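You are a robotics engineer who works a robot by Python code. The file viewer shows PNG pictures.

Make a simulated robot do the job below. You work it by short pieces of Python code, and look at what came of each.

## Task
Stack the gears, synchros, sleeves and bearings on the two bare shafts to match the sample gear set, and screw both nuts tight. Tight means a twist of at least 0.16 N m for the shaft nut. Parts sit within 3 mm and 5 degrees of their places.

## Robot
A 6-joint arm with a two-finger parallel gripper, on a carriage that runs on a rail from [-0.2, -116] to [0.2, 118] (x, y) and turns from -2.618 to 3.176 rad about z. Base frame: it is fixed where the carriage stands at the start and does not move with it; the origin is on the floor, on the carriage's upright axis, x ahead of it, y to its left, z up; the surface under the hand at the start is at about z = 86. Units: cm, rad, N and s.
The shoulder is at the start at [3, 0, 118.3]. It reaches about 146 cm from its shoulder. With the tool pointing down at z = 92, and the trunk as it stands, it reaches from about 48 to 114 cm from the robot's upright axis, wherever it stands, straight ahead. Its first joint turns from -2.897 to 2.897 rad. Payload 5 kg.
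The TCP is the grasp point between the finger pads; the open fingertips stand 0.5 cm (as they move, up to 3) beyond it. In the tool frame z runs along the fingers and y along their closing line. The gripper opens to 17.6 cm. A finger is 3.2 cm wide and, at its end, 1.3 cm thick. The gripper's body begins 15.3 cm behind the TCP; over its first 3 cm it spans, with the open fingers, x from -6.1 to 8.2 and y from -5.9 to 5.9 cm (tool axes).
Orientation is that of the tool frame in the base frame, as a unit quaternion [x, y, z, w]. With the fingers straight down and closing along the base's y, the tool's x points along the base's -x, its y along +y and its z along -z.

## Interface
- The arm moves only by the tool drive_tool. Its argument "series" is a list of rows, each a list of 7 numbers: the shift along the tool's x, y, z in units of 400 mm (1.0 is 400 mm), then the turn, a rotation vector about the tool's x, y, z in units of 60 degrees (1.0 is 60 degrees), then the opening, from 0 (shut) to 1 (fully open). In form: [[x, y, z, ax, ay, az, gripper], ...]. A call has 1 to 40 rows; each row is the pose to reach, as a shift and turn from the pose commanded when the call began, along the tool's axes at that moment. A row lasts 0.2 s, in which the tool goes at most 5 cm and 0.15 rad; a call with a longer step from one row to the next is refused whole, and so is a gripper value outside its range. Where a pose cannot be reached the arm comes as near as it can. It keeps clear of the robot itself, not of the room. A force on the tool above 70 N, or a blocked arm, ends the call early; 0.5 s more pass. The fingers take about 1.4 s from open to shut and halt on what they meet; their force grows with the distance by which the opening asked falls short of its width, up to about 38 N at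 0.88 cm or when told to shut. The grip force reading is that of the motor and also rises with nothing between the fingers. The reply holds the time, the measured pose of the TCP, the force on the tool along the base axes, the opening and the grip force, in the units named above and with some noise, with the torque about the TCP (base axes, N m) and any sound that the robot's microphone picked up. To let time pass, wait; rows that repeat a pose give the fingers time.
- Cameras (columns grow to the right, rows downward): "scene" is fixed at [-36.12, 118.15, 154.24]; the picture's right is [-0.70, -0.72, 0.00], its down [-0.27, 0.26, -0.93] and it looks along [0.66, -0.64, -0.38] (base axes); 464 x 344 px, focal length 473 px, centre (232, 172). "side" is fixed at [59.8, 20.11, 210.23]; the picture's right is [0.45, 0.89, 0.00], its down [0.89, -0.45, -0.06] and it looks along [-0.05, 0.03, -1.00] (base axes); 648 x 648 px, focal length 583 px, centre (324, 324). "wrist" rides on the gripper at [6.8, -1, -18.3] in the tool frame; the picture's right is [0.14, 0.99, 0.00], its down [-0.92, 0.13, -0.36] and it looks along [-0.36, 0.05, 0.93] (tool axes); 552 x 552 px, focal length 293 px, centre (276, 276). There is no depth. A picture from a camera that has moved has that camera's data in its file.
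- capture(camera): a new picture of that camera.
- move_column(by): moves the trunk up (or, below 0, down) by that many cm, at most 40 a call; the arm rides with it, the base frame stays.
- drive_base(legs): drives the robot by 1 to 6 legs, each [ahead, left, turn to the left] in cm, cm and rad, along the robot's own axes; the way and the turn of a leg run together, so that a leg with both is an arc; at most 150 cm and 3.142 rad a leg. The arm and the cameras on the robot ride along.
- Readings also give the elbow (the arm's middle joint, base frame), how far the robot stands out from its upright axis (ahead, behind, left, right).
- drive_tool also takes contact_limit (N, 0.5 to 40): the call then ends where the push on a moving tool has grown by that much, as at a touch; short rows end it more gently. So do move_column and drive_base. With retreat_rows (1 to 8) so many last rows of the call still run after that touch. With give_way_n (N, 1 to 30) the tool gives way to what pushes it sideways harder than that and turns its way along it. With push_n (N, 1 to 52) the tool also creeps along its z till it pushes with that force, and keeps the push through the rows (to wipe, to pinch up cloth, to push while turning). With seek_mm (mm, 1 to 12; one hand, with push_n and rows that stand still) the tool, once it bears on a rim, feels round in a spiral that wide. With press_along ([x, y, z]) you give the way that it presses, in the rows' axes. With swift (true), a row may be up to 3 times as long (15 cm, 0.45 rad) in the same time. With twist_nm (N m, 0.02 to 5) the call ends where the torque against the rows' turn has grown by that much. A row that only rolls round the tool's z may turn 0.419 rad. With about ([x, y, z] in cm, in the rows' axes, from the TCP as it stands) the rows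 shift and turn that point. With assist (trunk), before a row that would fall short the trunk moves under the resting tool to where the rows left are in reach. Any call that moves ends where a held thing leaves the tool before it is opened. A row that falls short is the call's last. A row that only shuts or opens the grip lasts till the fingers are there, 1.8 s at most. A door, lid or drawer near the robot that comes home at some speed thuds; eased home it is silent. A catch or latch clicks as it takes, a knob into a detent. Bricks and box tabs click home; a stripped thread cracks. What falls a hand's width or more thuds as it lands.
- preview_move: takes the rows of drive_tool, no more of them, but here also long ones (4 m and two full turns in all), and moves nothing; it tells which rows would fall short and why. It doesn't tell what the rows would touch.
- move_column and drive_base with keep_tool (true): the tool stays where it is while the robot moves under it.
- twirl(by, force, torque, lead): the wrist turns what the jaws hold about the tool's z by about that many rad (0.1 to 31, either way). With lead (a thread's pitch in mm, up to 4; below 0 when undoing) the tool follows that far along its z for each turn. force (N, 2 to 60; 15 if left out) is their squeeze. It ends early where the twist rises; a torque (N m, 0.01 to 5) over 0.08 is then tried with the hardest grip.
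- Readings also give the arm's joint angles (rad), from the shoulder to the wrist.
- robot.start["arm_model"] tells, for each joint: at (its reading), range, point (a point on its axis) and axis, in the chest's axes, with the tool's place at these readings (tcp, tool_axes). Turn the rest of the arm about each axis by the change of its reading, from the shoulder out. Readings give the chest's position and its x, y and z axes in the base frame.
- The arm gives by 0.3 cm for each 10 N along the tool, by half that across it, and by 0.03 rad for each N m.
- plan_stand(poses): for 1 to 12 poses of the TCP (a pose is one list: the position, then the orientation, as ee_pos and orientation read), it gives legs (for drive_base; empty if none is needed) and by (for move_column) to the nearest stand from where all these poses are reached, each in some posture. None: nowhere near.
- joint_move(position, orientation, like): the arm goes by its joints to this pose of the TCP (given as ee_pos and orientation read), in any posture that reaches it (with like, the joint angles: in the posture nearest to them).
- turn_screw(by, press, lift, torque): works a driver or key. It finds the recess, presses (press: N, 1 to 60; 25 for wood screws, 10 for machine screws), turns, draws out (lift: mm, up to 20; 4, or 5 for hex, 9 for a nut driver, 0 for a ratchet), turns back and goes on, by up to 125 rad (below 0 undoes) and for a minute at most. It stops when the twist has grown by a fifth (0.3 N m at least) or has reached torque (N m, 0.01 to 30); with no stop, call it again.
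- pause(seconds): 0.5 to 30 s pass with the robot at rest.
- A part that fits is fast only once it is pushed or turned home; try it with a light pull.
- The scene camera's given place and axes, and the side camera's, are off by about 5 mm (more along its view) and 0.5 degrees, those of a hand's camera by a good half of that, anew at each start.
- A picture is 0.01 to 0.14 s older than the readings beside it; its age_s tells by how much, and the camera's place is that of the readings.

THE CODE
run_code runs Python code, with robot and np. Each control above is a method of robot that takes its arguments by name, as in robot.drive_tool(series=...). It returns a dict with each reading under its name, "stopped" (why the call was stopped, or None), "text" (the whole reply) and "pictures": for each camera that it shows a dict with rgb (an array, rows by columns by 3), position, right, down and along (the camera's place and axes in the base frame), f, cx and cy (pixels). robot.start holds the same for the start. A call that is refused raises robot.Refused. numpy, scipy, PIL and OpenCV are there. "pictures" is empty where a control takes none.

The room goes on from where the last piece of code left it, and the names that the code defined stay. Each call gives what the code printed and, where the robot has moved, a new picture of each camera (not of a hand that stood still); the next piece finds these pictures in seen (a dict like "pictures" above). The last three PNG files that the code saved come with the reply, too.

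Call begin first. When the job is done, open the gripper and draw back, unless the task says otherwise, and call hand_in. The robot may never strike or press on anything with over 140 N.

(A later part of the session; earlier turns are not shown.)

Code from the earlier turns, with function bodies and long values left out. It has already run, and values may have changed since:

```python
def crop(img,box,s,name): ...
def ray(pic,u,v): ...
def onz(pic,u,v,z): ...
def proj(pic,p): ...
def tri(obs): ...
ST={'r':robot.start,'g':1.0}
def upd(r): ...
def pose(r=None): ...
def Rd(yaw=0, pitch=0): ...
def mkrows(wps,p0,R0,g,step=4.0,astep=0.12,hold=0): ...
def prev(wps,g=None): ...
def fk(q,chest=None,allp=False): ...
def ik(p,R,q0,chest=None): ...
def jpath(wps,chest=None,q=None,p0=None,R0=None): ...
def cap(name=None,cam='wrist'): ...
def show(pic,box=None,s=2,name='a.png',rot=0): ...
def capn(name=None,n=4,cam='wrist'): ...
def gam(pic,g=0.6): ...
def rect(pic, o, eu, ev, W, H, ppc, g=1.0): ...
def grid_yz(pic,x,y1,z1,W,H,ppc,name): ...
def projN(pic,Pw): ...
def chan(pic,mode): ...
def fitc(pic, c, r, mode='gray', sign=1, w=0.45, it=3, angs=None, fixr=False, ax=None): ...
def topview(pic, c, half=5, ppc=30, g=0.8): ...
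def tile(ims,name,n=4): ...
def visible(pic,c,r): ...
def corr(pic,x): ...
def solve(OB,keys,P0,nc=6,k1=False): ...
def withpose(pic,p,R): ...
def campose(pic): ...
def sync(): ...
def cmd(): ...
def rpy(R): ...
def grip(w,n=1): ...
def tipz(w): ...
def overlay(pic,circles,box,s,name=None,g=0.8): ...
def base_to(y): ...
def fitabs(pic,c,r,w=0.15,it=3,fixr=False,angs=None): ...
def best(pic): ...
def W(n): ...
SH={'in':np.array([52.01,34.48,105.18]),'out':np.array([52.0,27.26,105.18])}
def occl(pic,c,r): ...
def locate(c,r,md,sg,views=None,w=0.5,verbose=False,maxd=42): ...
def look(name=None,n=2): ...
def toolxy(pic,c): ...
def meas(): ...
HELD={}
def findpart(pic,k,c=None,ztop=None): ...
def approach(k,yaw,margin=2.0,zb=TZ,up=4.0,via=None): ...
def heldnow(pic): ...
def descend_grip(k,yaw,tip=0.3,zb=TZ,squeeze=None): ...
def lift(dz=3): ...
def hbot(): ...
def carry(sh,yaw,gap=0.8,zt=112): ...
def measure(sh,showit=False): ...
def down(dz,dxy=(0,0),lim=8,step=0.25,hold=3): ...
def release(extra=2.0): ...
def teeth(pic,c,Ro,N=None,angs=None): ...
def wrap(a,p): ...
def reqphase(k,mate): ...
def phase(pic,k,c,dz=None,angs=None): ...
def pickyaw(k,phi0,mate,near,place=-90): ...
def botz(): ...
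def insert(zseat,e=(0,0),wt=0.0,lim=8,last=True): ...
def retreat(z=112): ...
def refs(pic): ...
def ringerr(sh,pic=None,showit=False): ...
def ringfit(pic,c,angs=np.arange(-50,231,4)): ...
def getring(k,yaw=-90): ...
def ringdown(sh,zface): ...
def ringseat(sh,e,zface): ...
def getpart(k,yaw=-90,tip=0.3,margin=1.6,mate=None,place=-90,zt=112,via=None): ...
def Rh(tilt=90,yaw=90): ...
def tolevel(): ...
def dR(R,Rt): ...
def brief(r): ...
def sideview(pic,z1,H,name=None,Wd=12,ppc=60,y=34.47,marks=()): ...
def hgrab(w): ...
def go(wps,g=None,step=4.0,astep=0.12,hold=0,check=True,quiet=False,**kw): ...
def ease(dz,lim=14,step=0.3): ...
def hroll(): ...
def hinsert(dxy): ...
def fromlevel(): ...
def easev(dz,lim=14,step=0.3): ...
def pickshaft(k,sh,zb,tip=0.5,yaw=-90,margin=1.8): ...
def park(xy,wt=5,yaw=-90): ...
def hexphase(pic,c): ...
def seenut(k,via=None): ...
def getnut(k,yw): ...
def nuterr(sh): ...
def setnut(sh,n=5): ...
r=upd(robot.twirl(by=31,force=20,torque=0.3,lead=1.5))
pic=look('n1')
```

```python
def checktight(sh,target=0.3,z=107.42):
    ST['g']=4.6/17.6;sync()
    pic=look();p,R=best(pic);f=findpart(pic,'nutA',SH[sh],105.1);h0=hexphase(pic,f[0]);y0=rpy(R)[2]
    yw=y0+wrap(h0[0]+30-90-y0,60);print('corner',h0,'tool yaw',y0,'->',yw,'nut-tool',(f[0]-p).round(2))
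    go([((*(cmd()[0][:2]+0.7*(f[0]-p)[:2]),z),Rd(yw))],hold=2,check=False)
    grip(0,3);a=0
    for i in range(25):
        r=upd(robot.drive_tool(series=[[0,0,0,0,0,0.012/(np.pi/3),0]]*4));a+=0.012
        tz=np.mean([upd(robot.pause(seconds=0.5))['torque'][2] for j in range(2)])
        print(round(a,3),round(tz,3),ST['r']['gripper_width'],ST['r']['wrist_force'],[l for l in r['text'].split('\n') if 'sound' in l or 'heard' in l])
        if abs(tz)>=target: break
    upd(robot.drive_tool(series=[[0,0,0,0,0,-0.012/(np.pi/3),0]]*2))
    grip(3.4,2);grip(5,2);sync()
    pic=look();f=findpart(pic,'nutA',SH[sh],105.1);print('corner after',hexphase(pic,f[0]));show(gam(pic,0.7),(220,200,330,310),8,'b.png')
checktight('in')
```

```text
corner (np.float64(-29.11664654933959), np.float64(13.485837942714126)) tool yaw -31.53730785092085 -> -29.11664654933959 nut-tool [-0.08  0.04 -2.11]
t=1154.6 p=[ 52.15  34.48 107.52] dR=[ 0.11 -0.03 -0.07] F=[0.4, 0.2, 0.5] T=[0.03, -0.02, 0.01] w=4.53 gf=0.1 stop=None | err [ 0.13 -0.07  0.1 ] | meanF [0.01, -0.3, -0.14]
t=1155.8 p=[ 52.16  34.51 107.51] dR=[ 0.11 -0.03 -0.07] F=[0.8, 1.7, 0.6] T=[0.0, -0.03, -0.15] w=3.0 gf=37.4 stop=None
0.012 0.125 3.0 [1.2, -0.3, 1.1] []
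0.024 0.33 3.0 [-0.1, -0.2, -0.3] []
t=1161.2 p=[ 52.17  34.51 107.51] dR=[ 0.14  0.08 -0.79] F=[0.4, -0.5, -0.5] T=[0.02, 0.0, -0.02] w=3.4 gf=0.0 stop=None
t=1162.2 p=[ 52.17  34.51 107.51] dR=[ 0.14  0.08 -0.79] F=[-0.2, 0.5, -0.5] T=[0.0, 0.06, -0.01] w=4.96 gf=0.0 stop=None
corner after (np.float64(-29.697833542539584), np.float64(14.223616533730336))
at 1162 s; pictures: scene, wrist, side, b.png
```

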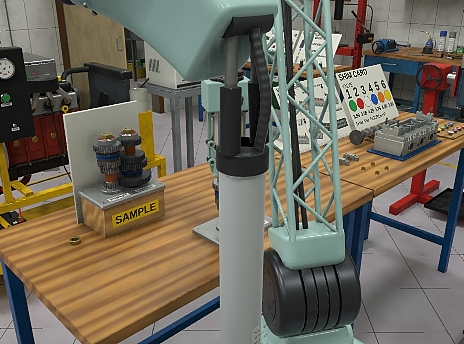

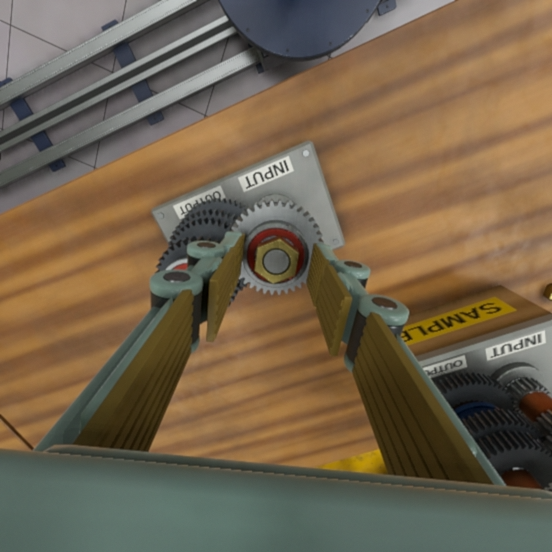

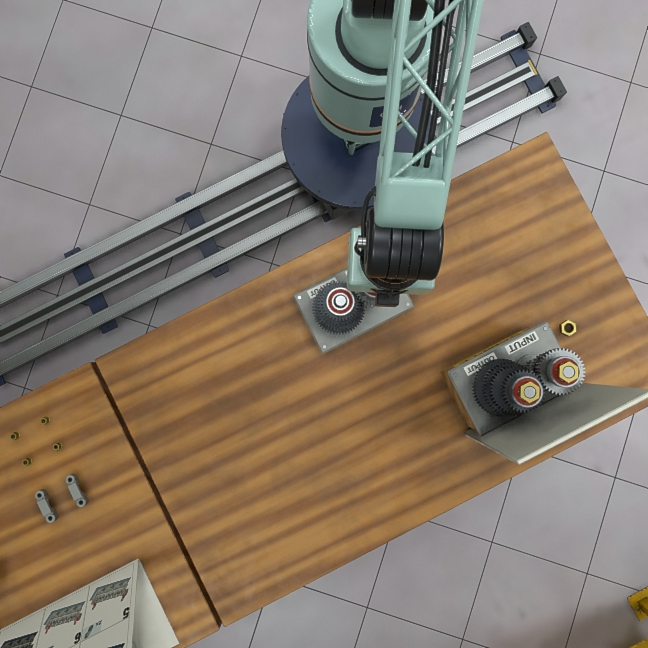

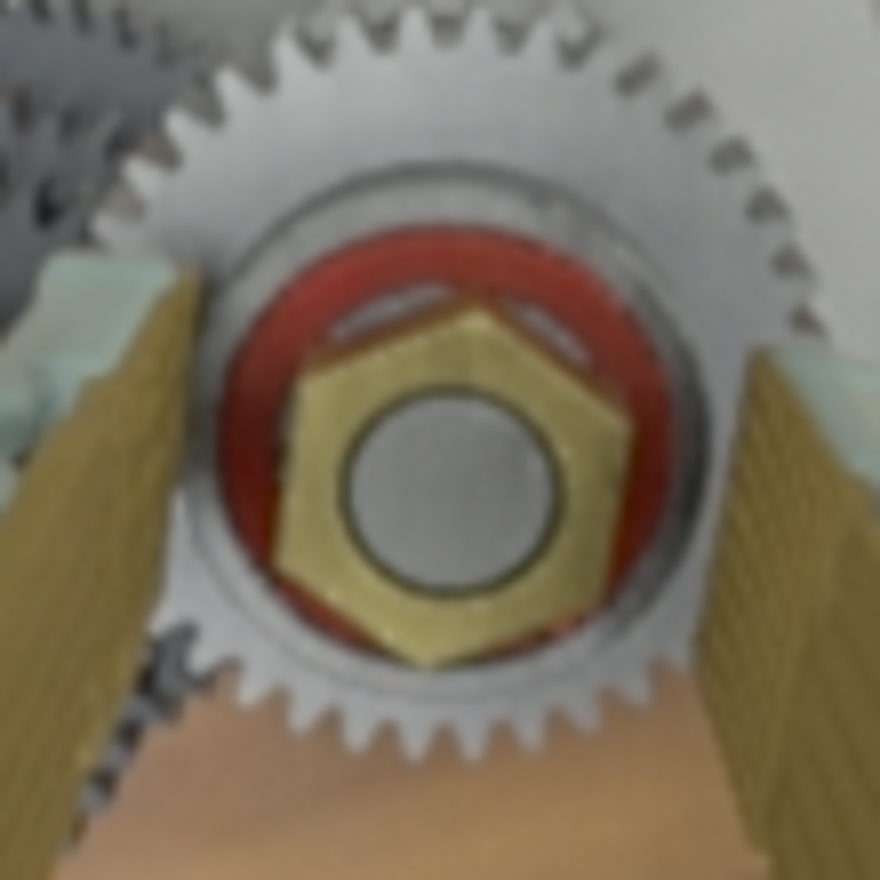

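```python
retreat()
yw=seenut('nutB',via=[((56,62,112),Rd(-90)),((66,72,112),Rd(-90))]);print('yaw',yw)
getnut('nutB',yw)
go([((74,72,96),None),((60,70,104),None),((56,60,112),Rd(-90))],step=2.5,quiet=True)
carry('out',-90,gap=0.6)
e,pic,g=measure('out',True)
```

```text
t=1164.7 p=[ 51.92  34.4  112.08] dR=[-0.    0.05  0.05] F=[0.0, 0.3, -0.1] T=[-0.01, 0.02, 0.03] w=4.96 gf=0.2 stop=None | err [-0.18 -0.17  0.08] | meanF None
nutB seen [77.6  68.72 86.95] r 1.03 res 0.01 1.0 tool [77.59 68.57 92.98] cmd [77.85 68.65 93.05]
corner at (np.float64(-23.65060497665002), np.float64(10.101330210049966))
yaw -83.65060497665002
t=1172.6 p=[77.62 68.78 89.3 ] dR=[-0.09  0.08 -0.03] F=[0.1, -0.3, -0.1] T=[0.01, 0.01, 0.0] w=5.42 gf=0.1 stop=None | err [0.02 0.06 0.05] | meanF [0.33, 0.14, 0.24]
part-tool [-0.09  0.09  2.23] z err -0.07
part-tool [0.02 0.   2.3 ] z err 0.0
t=1174.7 p=[77.67 68.63 89.39] dR=[-0.09  0.08 -0.03] F=[-0.7, 0.8, 1.1] T=[0.01, -0.01, 0.01] w=2.98 gf=37.4 stop=None
held [ 0.03 -0.05  2.3 ] 1.04
t=1176.4 p=[77.64 68.71 92.26] dR=[-0.09  0.08 -0.03] F=[-0.2, 0.6, -0.4] T=[0.02, -0.01, -0.02] w=2.98 gf=37.9 stop=None | err [-0.01  0.03 -0.04] | meanF [-0.31, -0.1, -0.49]
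mean force [-0.31, -0.1, -0.49]
now held at [0.01 0.   2.3 ] r 1.07 res 0.01
held [-0.02 -0.01  2.3 ] r 1.04 | ref shift [0.01 0.12] r 0.92 0.0 | err vis [-0.    0.26] err read [-0.01  0.14] | z 109.24 rpy [  0.22  -0.24 -89.84]
at 1185 s; pictures: scene, wrist, side, b.png, a.png
```

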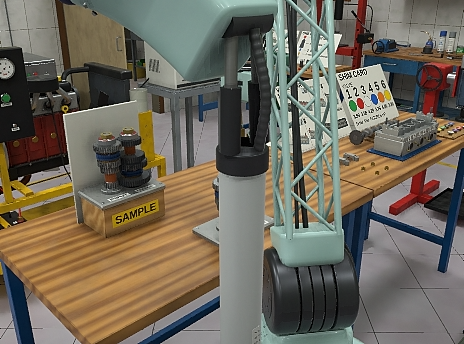

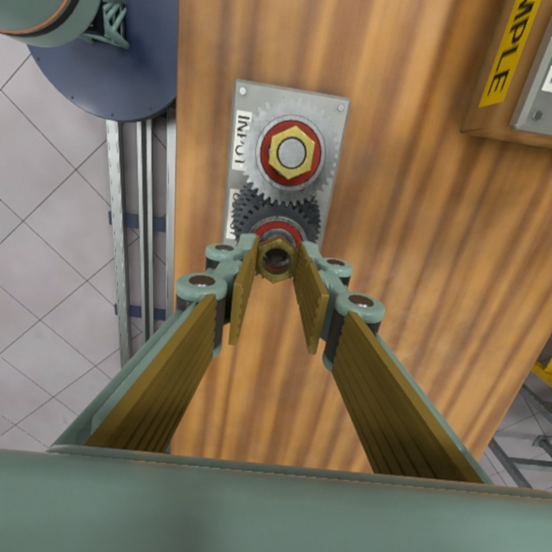

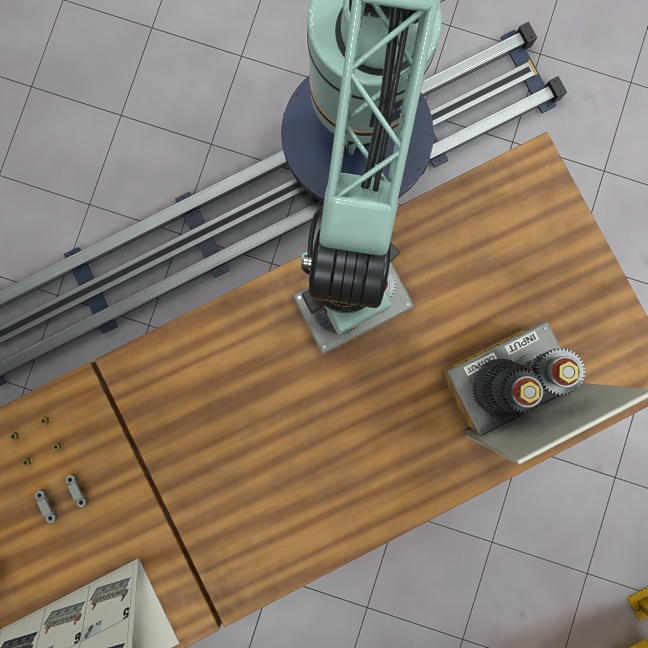

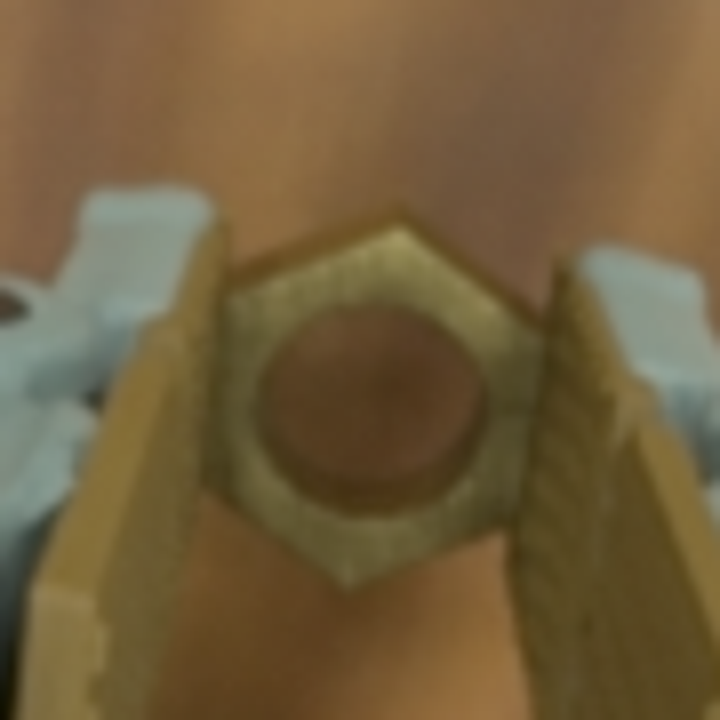

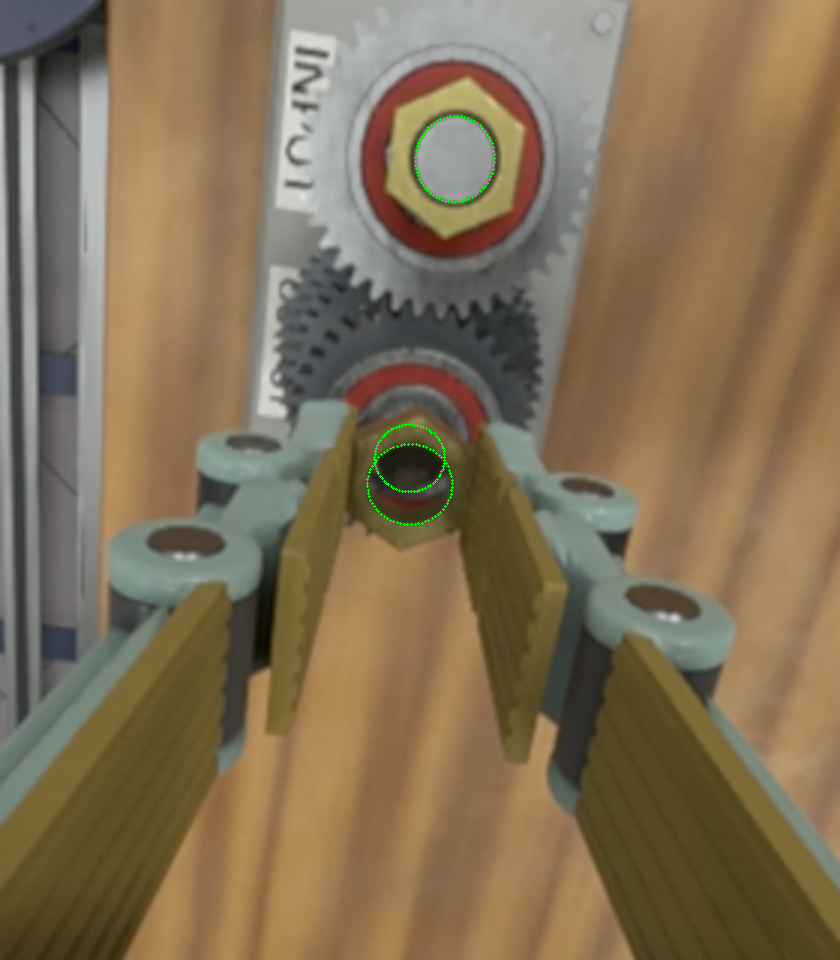

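```python
HELD['t']=np.array([0.01,-0.02,2.3])
r=down(1.6,(0.0,0.17),lim=3,step=0.05)
e,zb=nuterr('out')
if zb>104.8: e,zb=setnut('out')
print(e,zb);show(gam(W('al'),0.7),(230,210,320,300),8,'b.png')
```

```text
t=1191.0 p=[ 51.98  27.37 108.03] dR=[-0.08 -0.08  0.24] F=[-1.8, 0.5, -1.3] T=[-0.02, 0.11, -0.03] w=2.98 gf=37.7 stop=stopped in row 29: the force on the tool changed b | meanF None | bottom z 104.63
  err vis [0.01 0.06] read [-0.   -0.03] bottom 104.48 ref r 0.91
[0.00652187 0.04024937] 104.48076571997439
at 1191 s; pictures: scene, wrist, side, b.png
```

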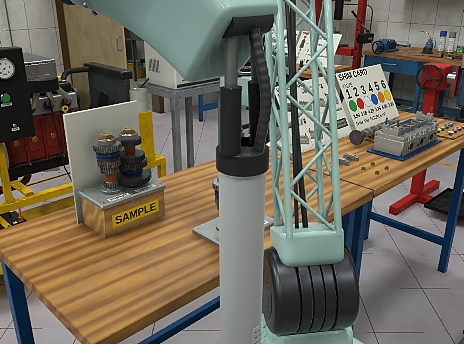

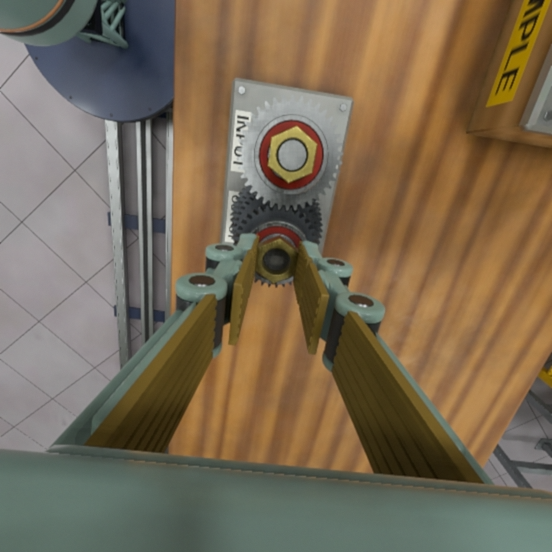

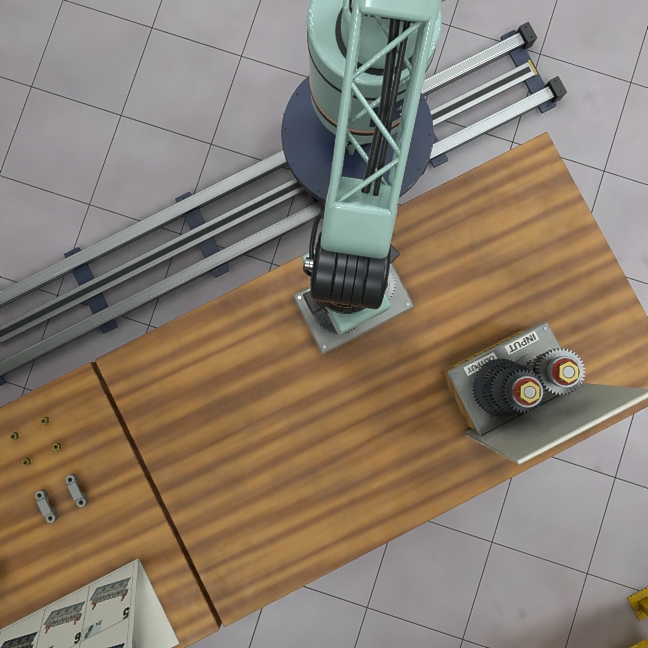

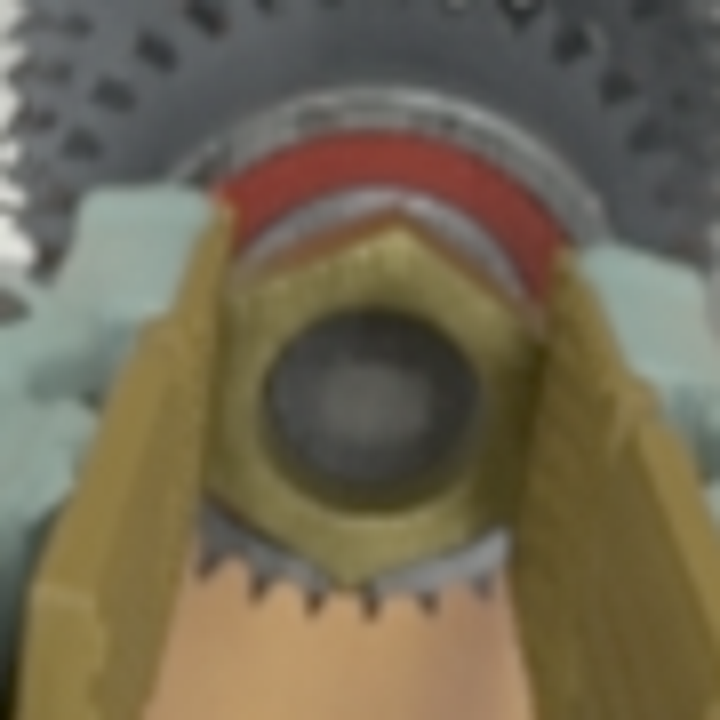

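```python
r=upd(robot.twirl(by=31,force=20,torque=0.3,lead=1.5));print(r['text'])
ST['g']=r['gripper_width']/17.6
sync();pic=look('n1');print(best(pic)[0],rpy(best(pic)[1]));show(gam(pic,0.7),(220,200,330,310),8,'b.png')
```

```text
clock: 1258.5
ee_pos: [51.88, 27.25, 107.56]
orientation: [1.0, 0.0, -0.008, 0.005]
wrist_force: [0.1, -0.7, 0.4]
mean force: [-0.11, 0.26, -0.09]
torque: [0.03, -0.01, 0.01]
gripper_width: 4.54
grip_force: 0.0
joint angles: [0.625, 0.271, 0.0, 2.002, -0.023, 0.878, 2.538]
elbow: [20.84, 50.24, 167.73]
trunk travel left (down, up): [-3.1, 31.9]
robot x, y, heading: [0.13, 62.77, 0.012]
stands out: [60.8, 24.7, 78.4, 201.8]
chest position: [0.13, 62.63, 106.31]
chest axes: [[1.0, 0.0083, 0.0], [-0.0083, 1.0, 0.0], [0.0, 0.0, 1.0]]
fingers rolled: 20.42
strokes: 8
[ 51.83491051  27.22431486 107.4658707 ] [  0.56961678  -0.93080396 179.89376439]
at 1259 s; pictures: scene, wrist, side, b.png
```

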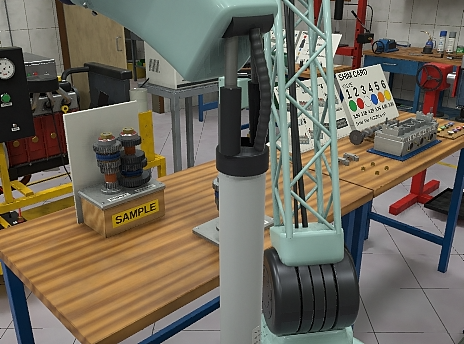

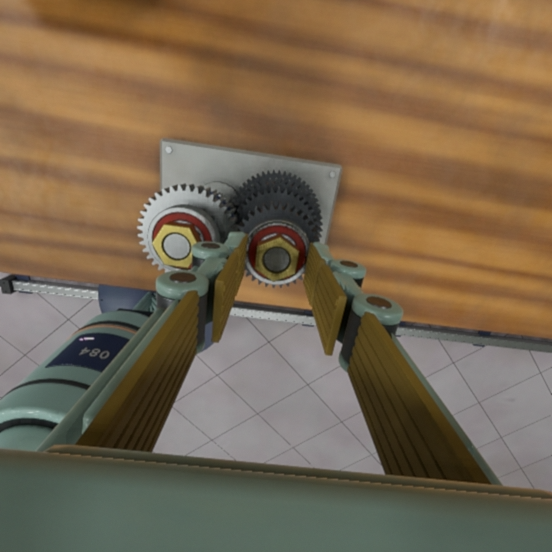

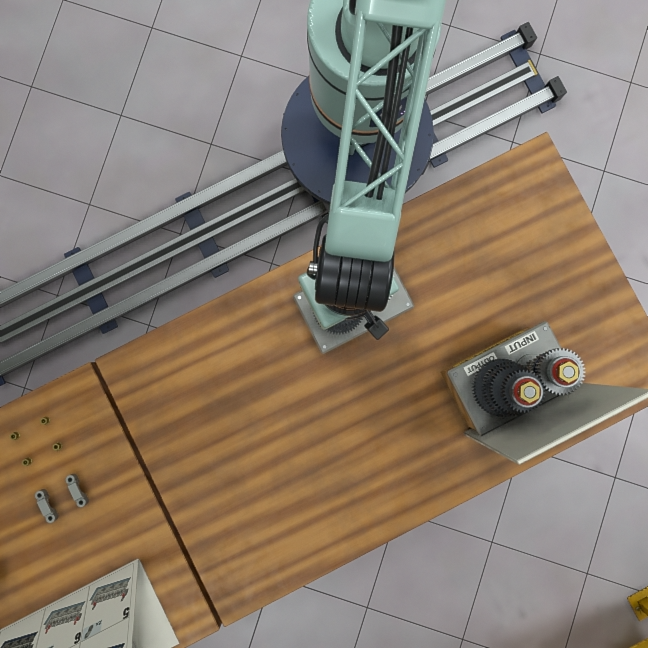

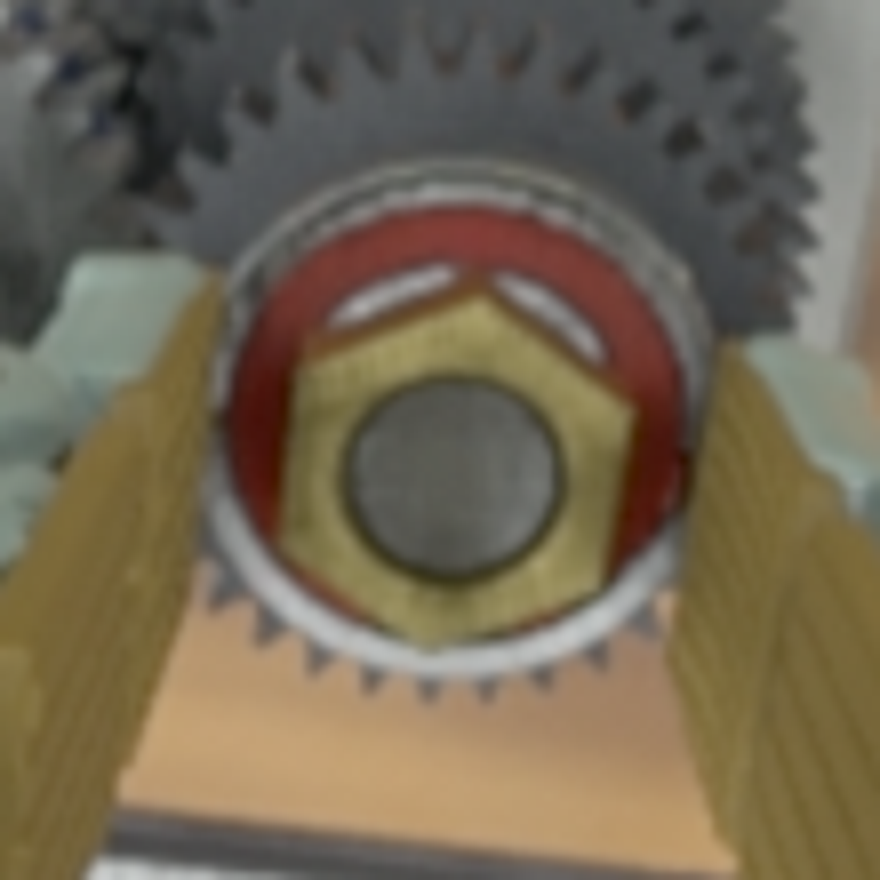

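```python
grip(5.0,2)
go([((52.0,27.3,107.55),Rd(-120))],astep=0.12,hold=1,contact_limit=5,check=True)
go([((52.0,27.3,107.5),Rd(-60))],astep=0.12,hold=2,contact_limit=5,check=True)
r=upd(robot.twirl(by=12,force=20,torque=0.3,lead=1.5));print(r['text'])
ST['g']=r['gripper_width']/17.6
sync();pic=look('n1');print(best(pic)[0],rpy(best(pic)[1]));show(gam(pic,0.7),(220,200,330,310),8,'b.png')
```

```text
t=1259.3 p=[ 51.88  27.25 107.56] dR=[0.   0.01 0.07] F=[-0.8, -0.2, 0.6] T=[0.01, 0.02, 0.05] w=5.02 gf=0.1 stop=None
t=1261.7 p=[ 51.96  27.3  107.6 ] dR=[ 0.06 -0.1   0.  ] F=[-0.4, 0.6, 1.0] T=[-0.02, 0.01, 0.01] w=5.02 gf=0.0 stop=None | err [-0.04  0.    0.05] | meanF None
t=1264.0 p=[ 52.23  27.48 107.38] dR=[ 0.2  -0.11 -0.16] F=[0.1, 0.4, 0.5] T=[-0.01, -0.03, -0.03] w=5.02 gf=0.1 stop=None | err [ 0.23  0.18 -0.12] | meanF [0.2, 0.07, 0.0]
clock: 1288.1
ee_pos: [52.01, 27.32, 107.32]
orientation: [0.714, 0.7, 0.003, 0.0]
wrist_force: [-1.4, -0.5, 0.2]
mean force: [0.25, 0.06, -0.05]
torque: [-0.05, -0.02, 0.0]
gripper_width: 4.54
grip_force: 0.1
joint angles: [0.639, 0.271, 0.0, 2.009, 0.007, 0.86, 0.958]
elbow: [20.67, 50.02, 167.8]
trunk travel left (down, up): [-3.1, 31.9]
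robot x, y, heading: [0.13, 62.77, 0.012]
stands out: [58.6, 24.7, 78.4, 201.8]
chest position: [0.13, 62.63, 106.31]
chest axes: [[1.0, 0.0083, 0.0], [-0.0083, 1.0, 0.0], [0.0, 0.0, 1.0]]
fingers rolled: 4.398
strokes: 4
stopped: the twist at the wrist rose to the torque asked for
[ 52.03743255  27.24171258 107.20722714] [  0.2424487    0.19795066 -91.20720316]
at 1288 s; pictures: scene, wrist, side, b.png
```

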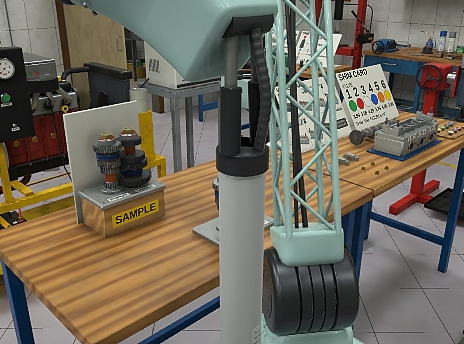

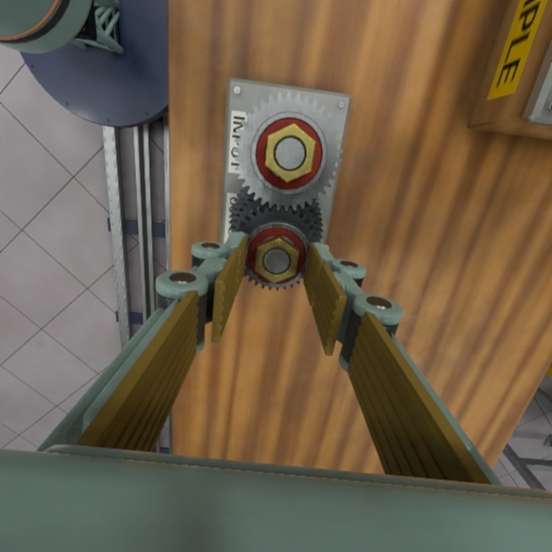

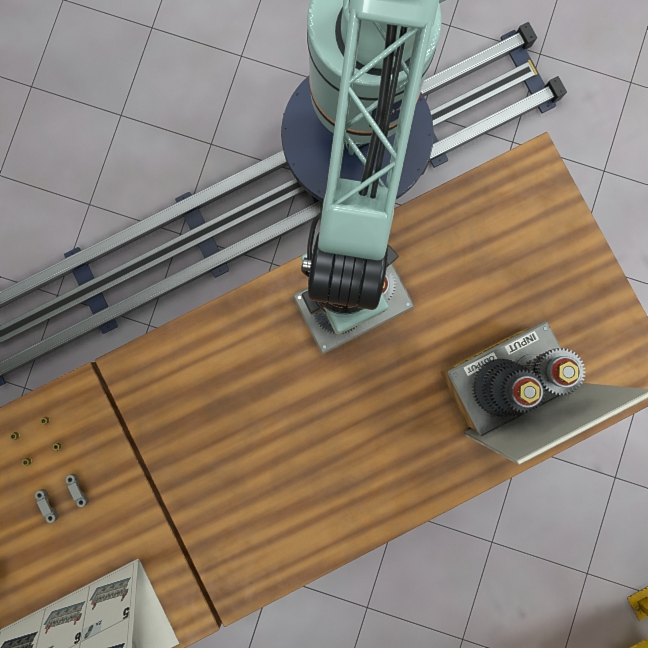

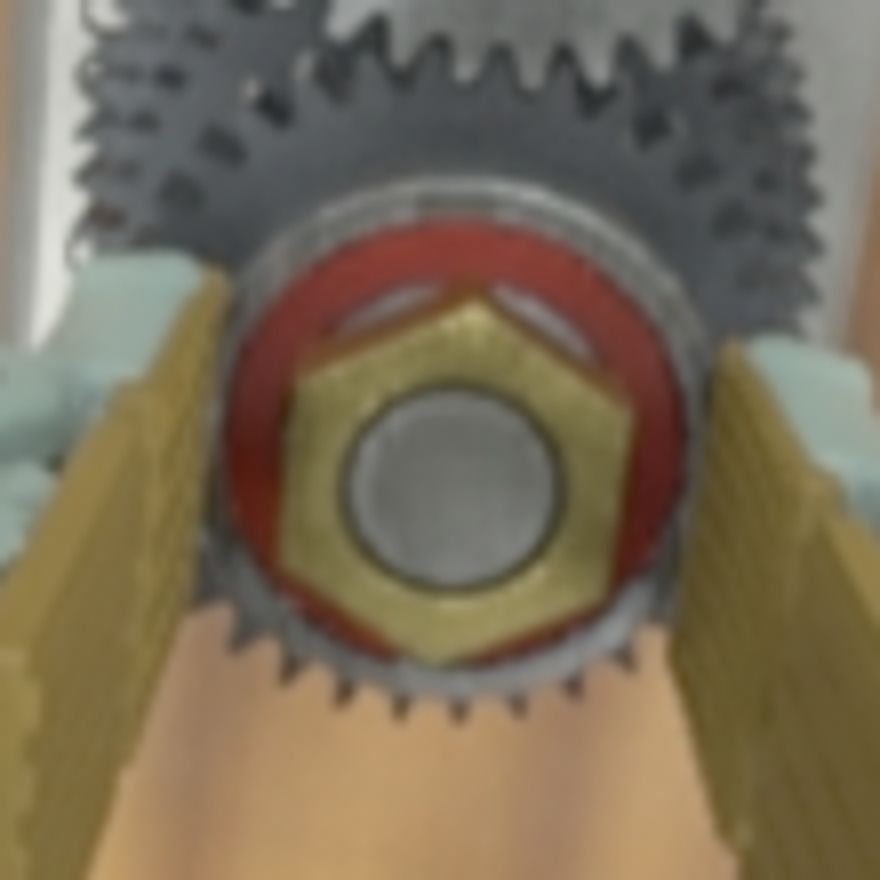

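```python
print(pose())
print(cmd())
```

```text
(array([ 52.01,  27.32, 107.32]), Rotation.from_matrix(array([[ 0.01979086,  0.99979496,  0.00428484],
                            [ 0.99979496, -0.01980886,  0.00420082],
                            [ 0.00428484,  0.00420082, -0.999982  ]])))
(array([ 52.03397643,  27.26214326, 107.33585431]), Rotation.from_matrix(array([[ 0.02008037,  0.99978802,  0.00454959],
                            [ 0.99979308, -0.02009486,  0.00316075],
                            [ 0.0032515 ,  0.00448517, -0.99998466]])))
at 1288 s; pictures: none, as the robot has not moved
```

```python
checktight('out')
print(pose())
```

```text
corner (np.float64(29.881901236867648), np.float64(11.01495249803868)) tool yaw -91.20720315919947 -> -90.11809876313235 nut-tool [-0.01  0.07 -2.11]
t=1289.0 p=[ 52.01  27.35 107.39] dR=[-0.24  0.08 -0.29] F=[0.9, -0.5, 0.1] T=[-0.02, -0.05, -0.02] w=4.54 gf=0.1 stop=None | err [-0.02  0.04 -0.03] | meanF [0.2, -0.21, 0.4]
t=1290.1 p=[ 52.06  27.32 107.38] dR=[-0.16 -0.16 -0.21] F=[2.9, -1.9, 0.4] T=[-0.02, 0.03, 0.04] w=3.0 gf=37.3 stop=None
0.012 0.255 3.0 [1.9, -2.6, 0.2] []
0.024 0.67 3.0 [-2.0, -2.2, 0.7] []
t=1295.4 p=[ 52.08  27.36 107.39] dR=[ 0.    0.   -1.18] F=[0.4, 1.0, -0.6] T=[0.01, 0.03, 0.0] w=3.4 gf=0.1 stop=None
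t=1296.4 p=[ 52.08  27.36 107.39] dR=[ 0.    0.   -1.18] F=[0.4, -0.4, 0.2] T=[-0.02, 0.01, 0.0] w=5.0 gf=0.0 stop=None
corner after (np.float64(29.976662411517864), np.float64(11.769012423146778))
(array([ 52.08,  27.36, 107.39]), Rotation.from_matrix(array([[ 0.02262794,  0.99974396,  0.        ],
                            [ 0.99974396, -0.02262794,  0.        ],
                            [ 0.        ,  0.        , -1.        ]])))
at 1296 s; pictures: scene, wrist, side, b.png
```

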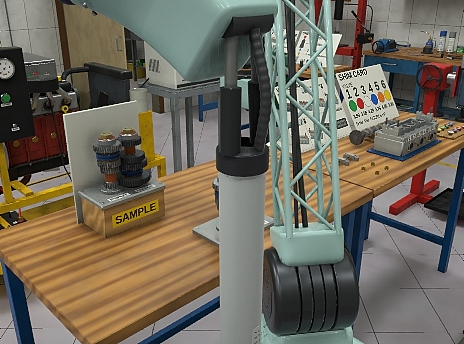

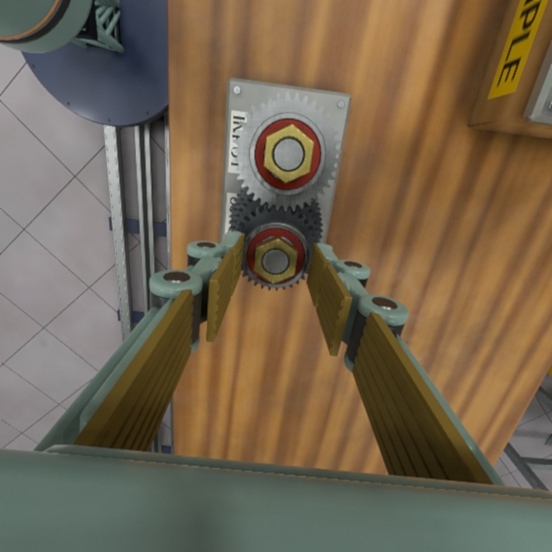

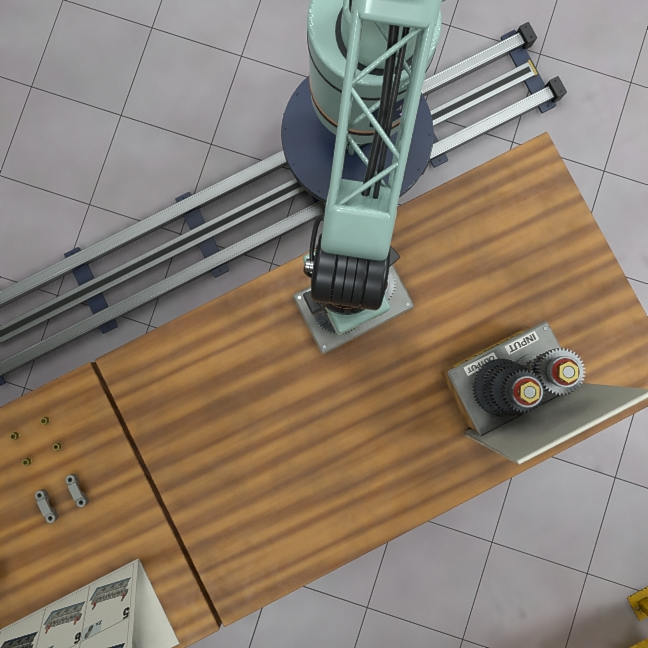

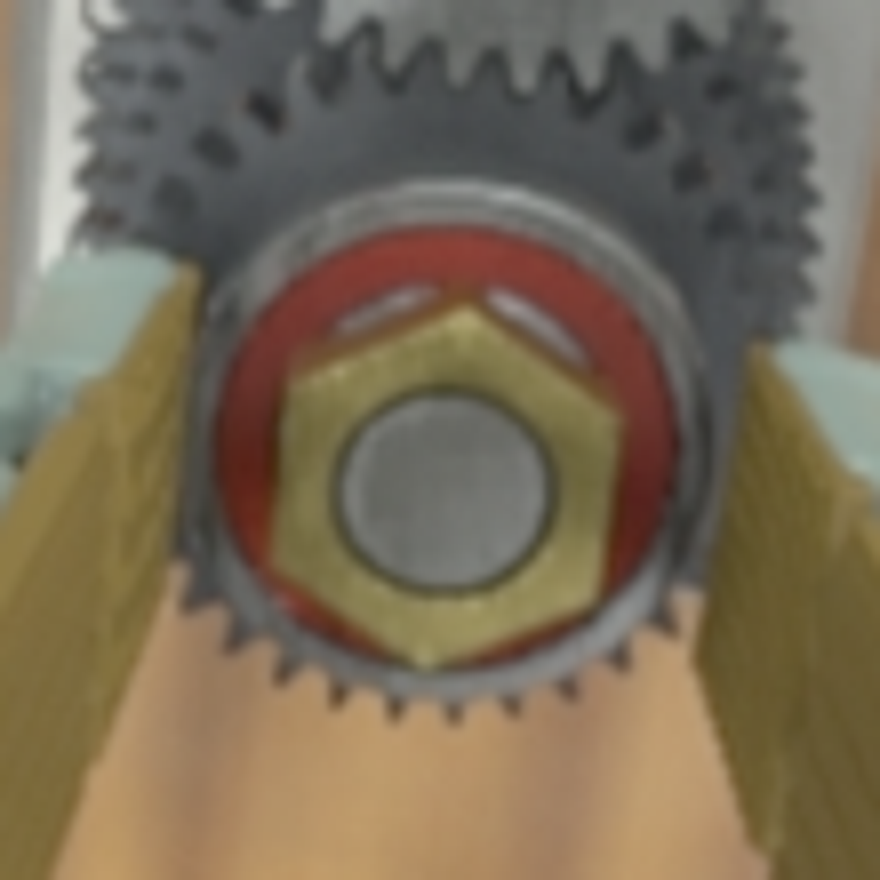

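```python
retreat()
print(pose())
print(ST['r']['text'])
```

```text
t=1298.8 p=[ 52.08  27.37 112.07] dR=[ 0.05 -0.1  -0.  ] F=[-0.1, 0.0, 0.0] T=[0.04, -0.01, -0.03] w=5.0 gf=0.0 stop=None | err [-0.06 -0.01  0.07] | meanF None
(array([ 52.08,  27.37, 112.07]), Rotation.from_matrix(array([[ 0.02262789,  0.99973996,  0.00282849],
                            [ 0.99974396, -0.02262789, -0.00003201],
                            [ 0.00003201,  0.00282849, -0.999996  ]])))
clock: 1298.8
ee_pos: [52.08, 27.37, 112.07]
orientation: [0.715, 0.699, 0.001, 0.001]
wrist_force: [-0.1, 0.0, 0.0]
torque: [0.04, -0.01, -0.03]
gripper_width: 5.0
grip_force: 0.0
joint angles: [0.634, 0.229, 0.0, 1.951, -0.002, 0.958, 0.969]
elbow: [18.82, 51.36, 168.47]
joints allow a turn about the tool's z of: [1.92, -3.84]
trunk travel left (down, up): [-3.1, 31.9]
robot x, y, heading: [0.13, 62.77, 0.012]
stands out: [58.6, 24.7, 78.4, 201.8]
chest position: [0.12, 62.63, 106.3]
chest axes: [[1.0, 0.0082, 0.0001], [-0.0082, 1.0, 0.0], [-0.0001, 0.0, 1.0]]
at 1299 s; pictures: scene, wrist, side
```

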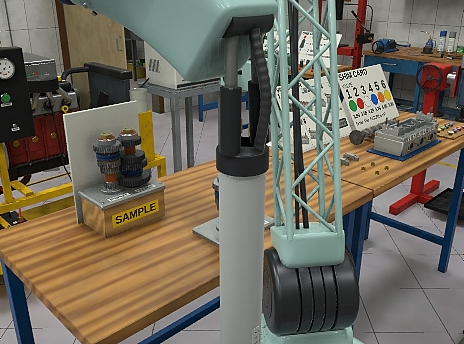

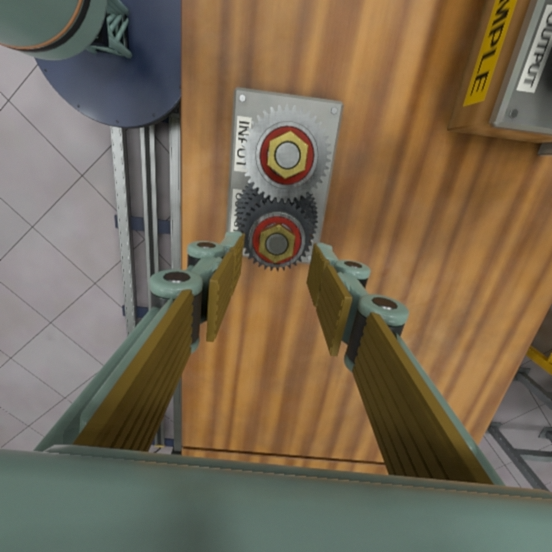

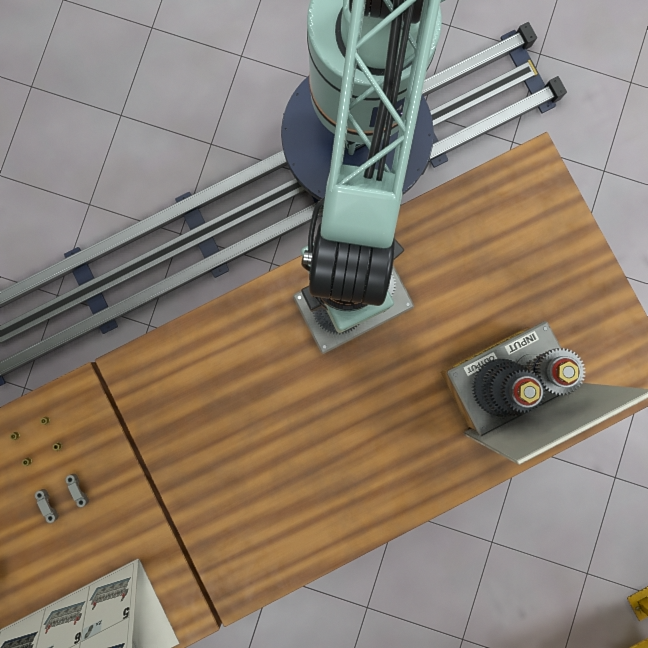

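```python
go([((52,27.3,124),None)])
grip(17.6,2)
p0,R0=cmd()
for tgt,R in [((46,31,118),Rd(0,35)),((44,29,114),Rd(0,45)),((44,27,110),Rd(10,55)),((42,31,108),Rd(0,55))]:
    rows=mkrows([((50,28,124),Rd(-45,10)),((48,30,122),Rd(0,25)),(tgt,R)],p0,R0,ST['g'],4.0,0.12,0)
    print(tgt,len(rows),robot.preview_move(series=rows)['text'][:400])
```

```text
t=1300.0 p=[ 51.91  27.16 123.86] dR=[-0.11 -0.1  -0.  ] F=[0.0, -0.3, 0.2] T=[0.05, 0.05, 0.0] w=5.0 gf=0.1 stop=None | err [-0.09 -0.14 -0.14] | meanF None
t=1301.5 p=[ 51.94  27.11 123.84] dR=[ 0.06  0.06 -0.  ] F=[0.1, -0.7, -0.3] T=[0.01, -0.01, 0.01] w=17.59 gf=0.0 stop=None
(46, 31, 118) 16 every row is in reach
(44, 29, 114) 17 every row is in reach
(44, 27, 110) 19 every row is in reach
(42, 31, 108) 19 would fall short: row 19 (row 19: joint 3 at its end (1 is at the shoulder); short by 3.0 cm and 0.105 rad; no clear posture reaches the last pose from here; it does with the tool turned by [0.0, 0.262, 0.0] rad about the base axes; with assist the robot looks for a place from which the rows are in reach)
at 1302 s; pictures: scene, wrist, side
```

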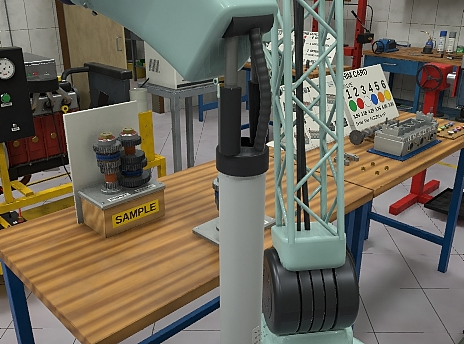

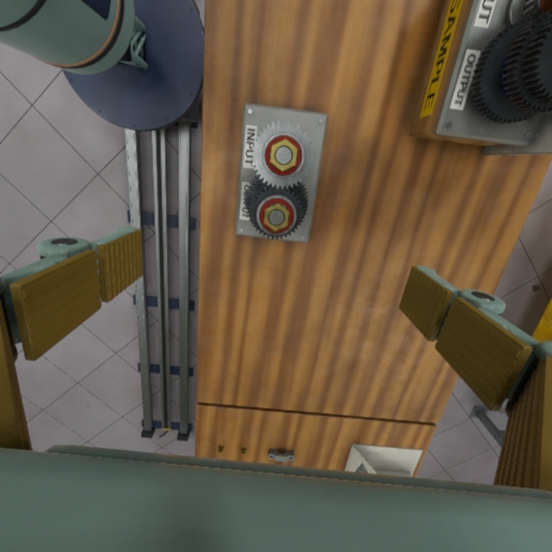

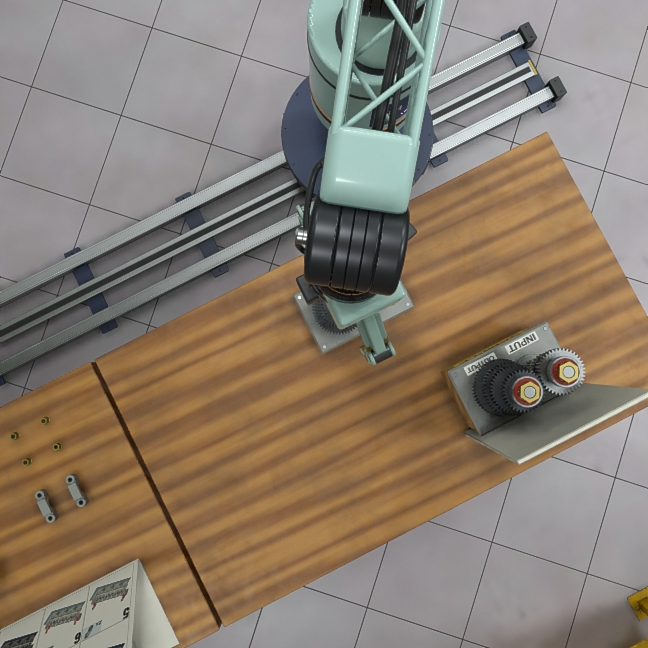

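```python
go([((50,28,124),Rd(-45,10)),((48,30,122),Rd(0,25)),((44,29,114),Rd(0,45))],hold=2)
pic=look()
def prj(pic,P):
    d=np.array(P,float)-np.array(pic['position'])
    z=d@np.array(pic['along'])
    return pic['cx']+pic['f']*(d@np.array(pic['right']))/z, pic['cy']+pic['f']*(d@np.array(pic['down']))/z
u,v=prj(pic,(52,31,96));print(u,v)
show(gam(pic,0.7),(int(u-85),int(v-85),int(u+85),int(v+85)),5,'a.png')
u,v=prj(pic,(80,51,105));print(u,v)
show(gam(pic,0.7),(int(u-65),int(v-65),int(u+65),int(v+65)),6,'b.png')
```

```text
t=1305.5 p=[ 43.87  28.84 113.95] dR=[ 0.11 -0.54  0.04] F=[0.5, -0.8, 0.7] T=[-0.03, 0.01, 0.01] w=17.59 gf=0.0 stop=None | err [-0.13 -0.16 -0.05] | meanF [-0.45, -0.17, -1.14]
302.71519056099146 162.50934989935593
375.5398090261914 319.53399066176945
at 1306 s; pictures: scene, wrist, side, a.png, b.png
```

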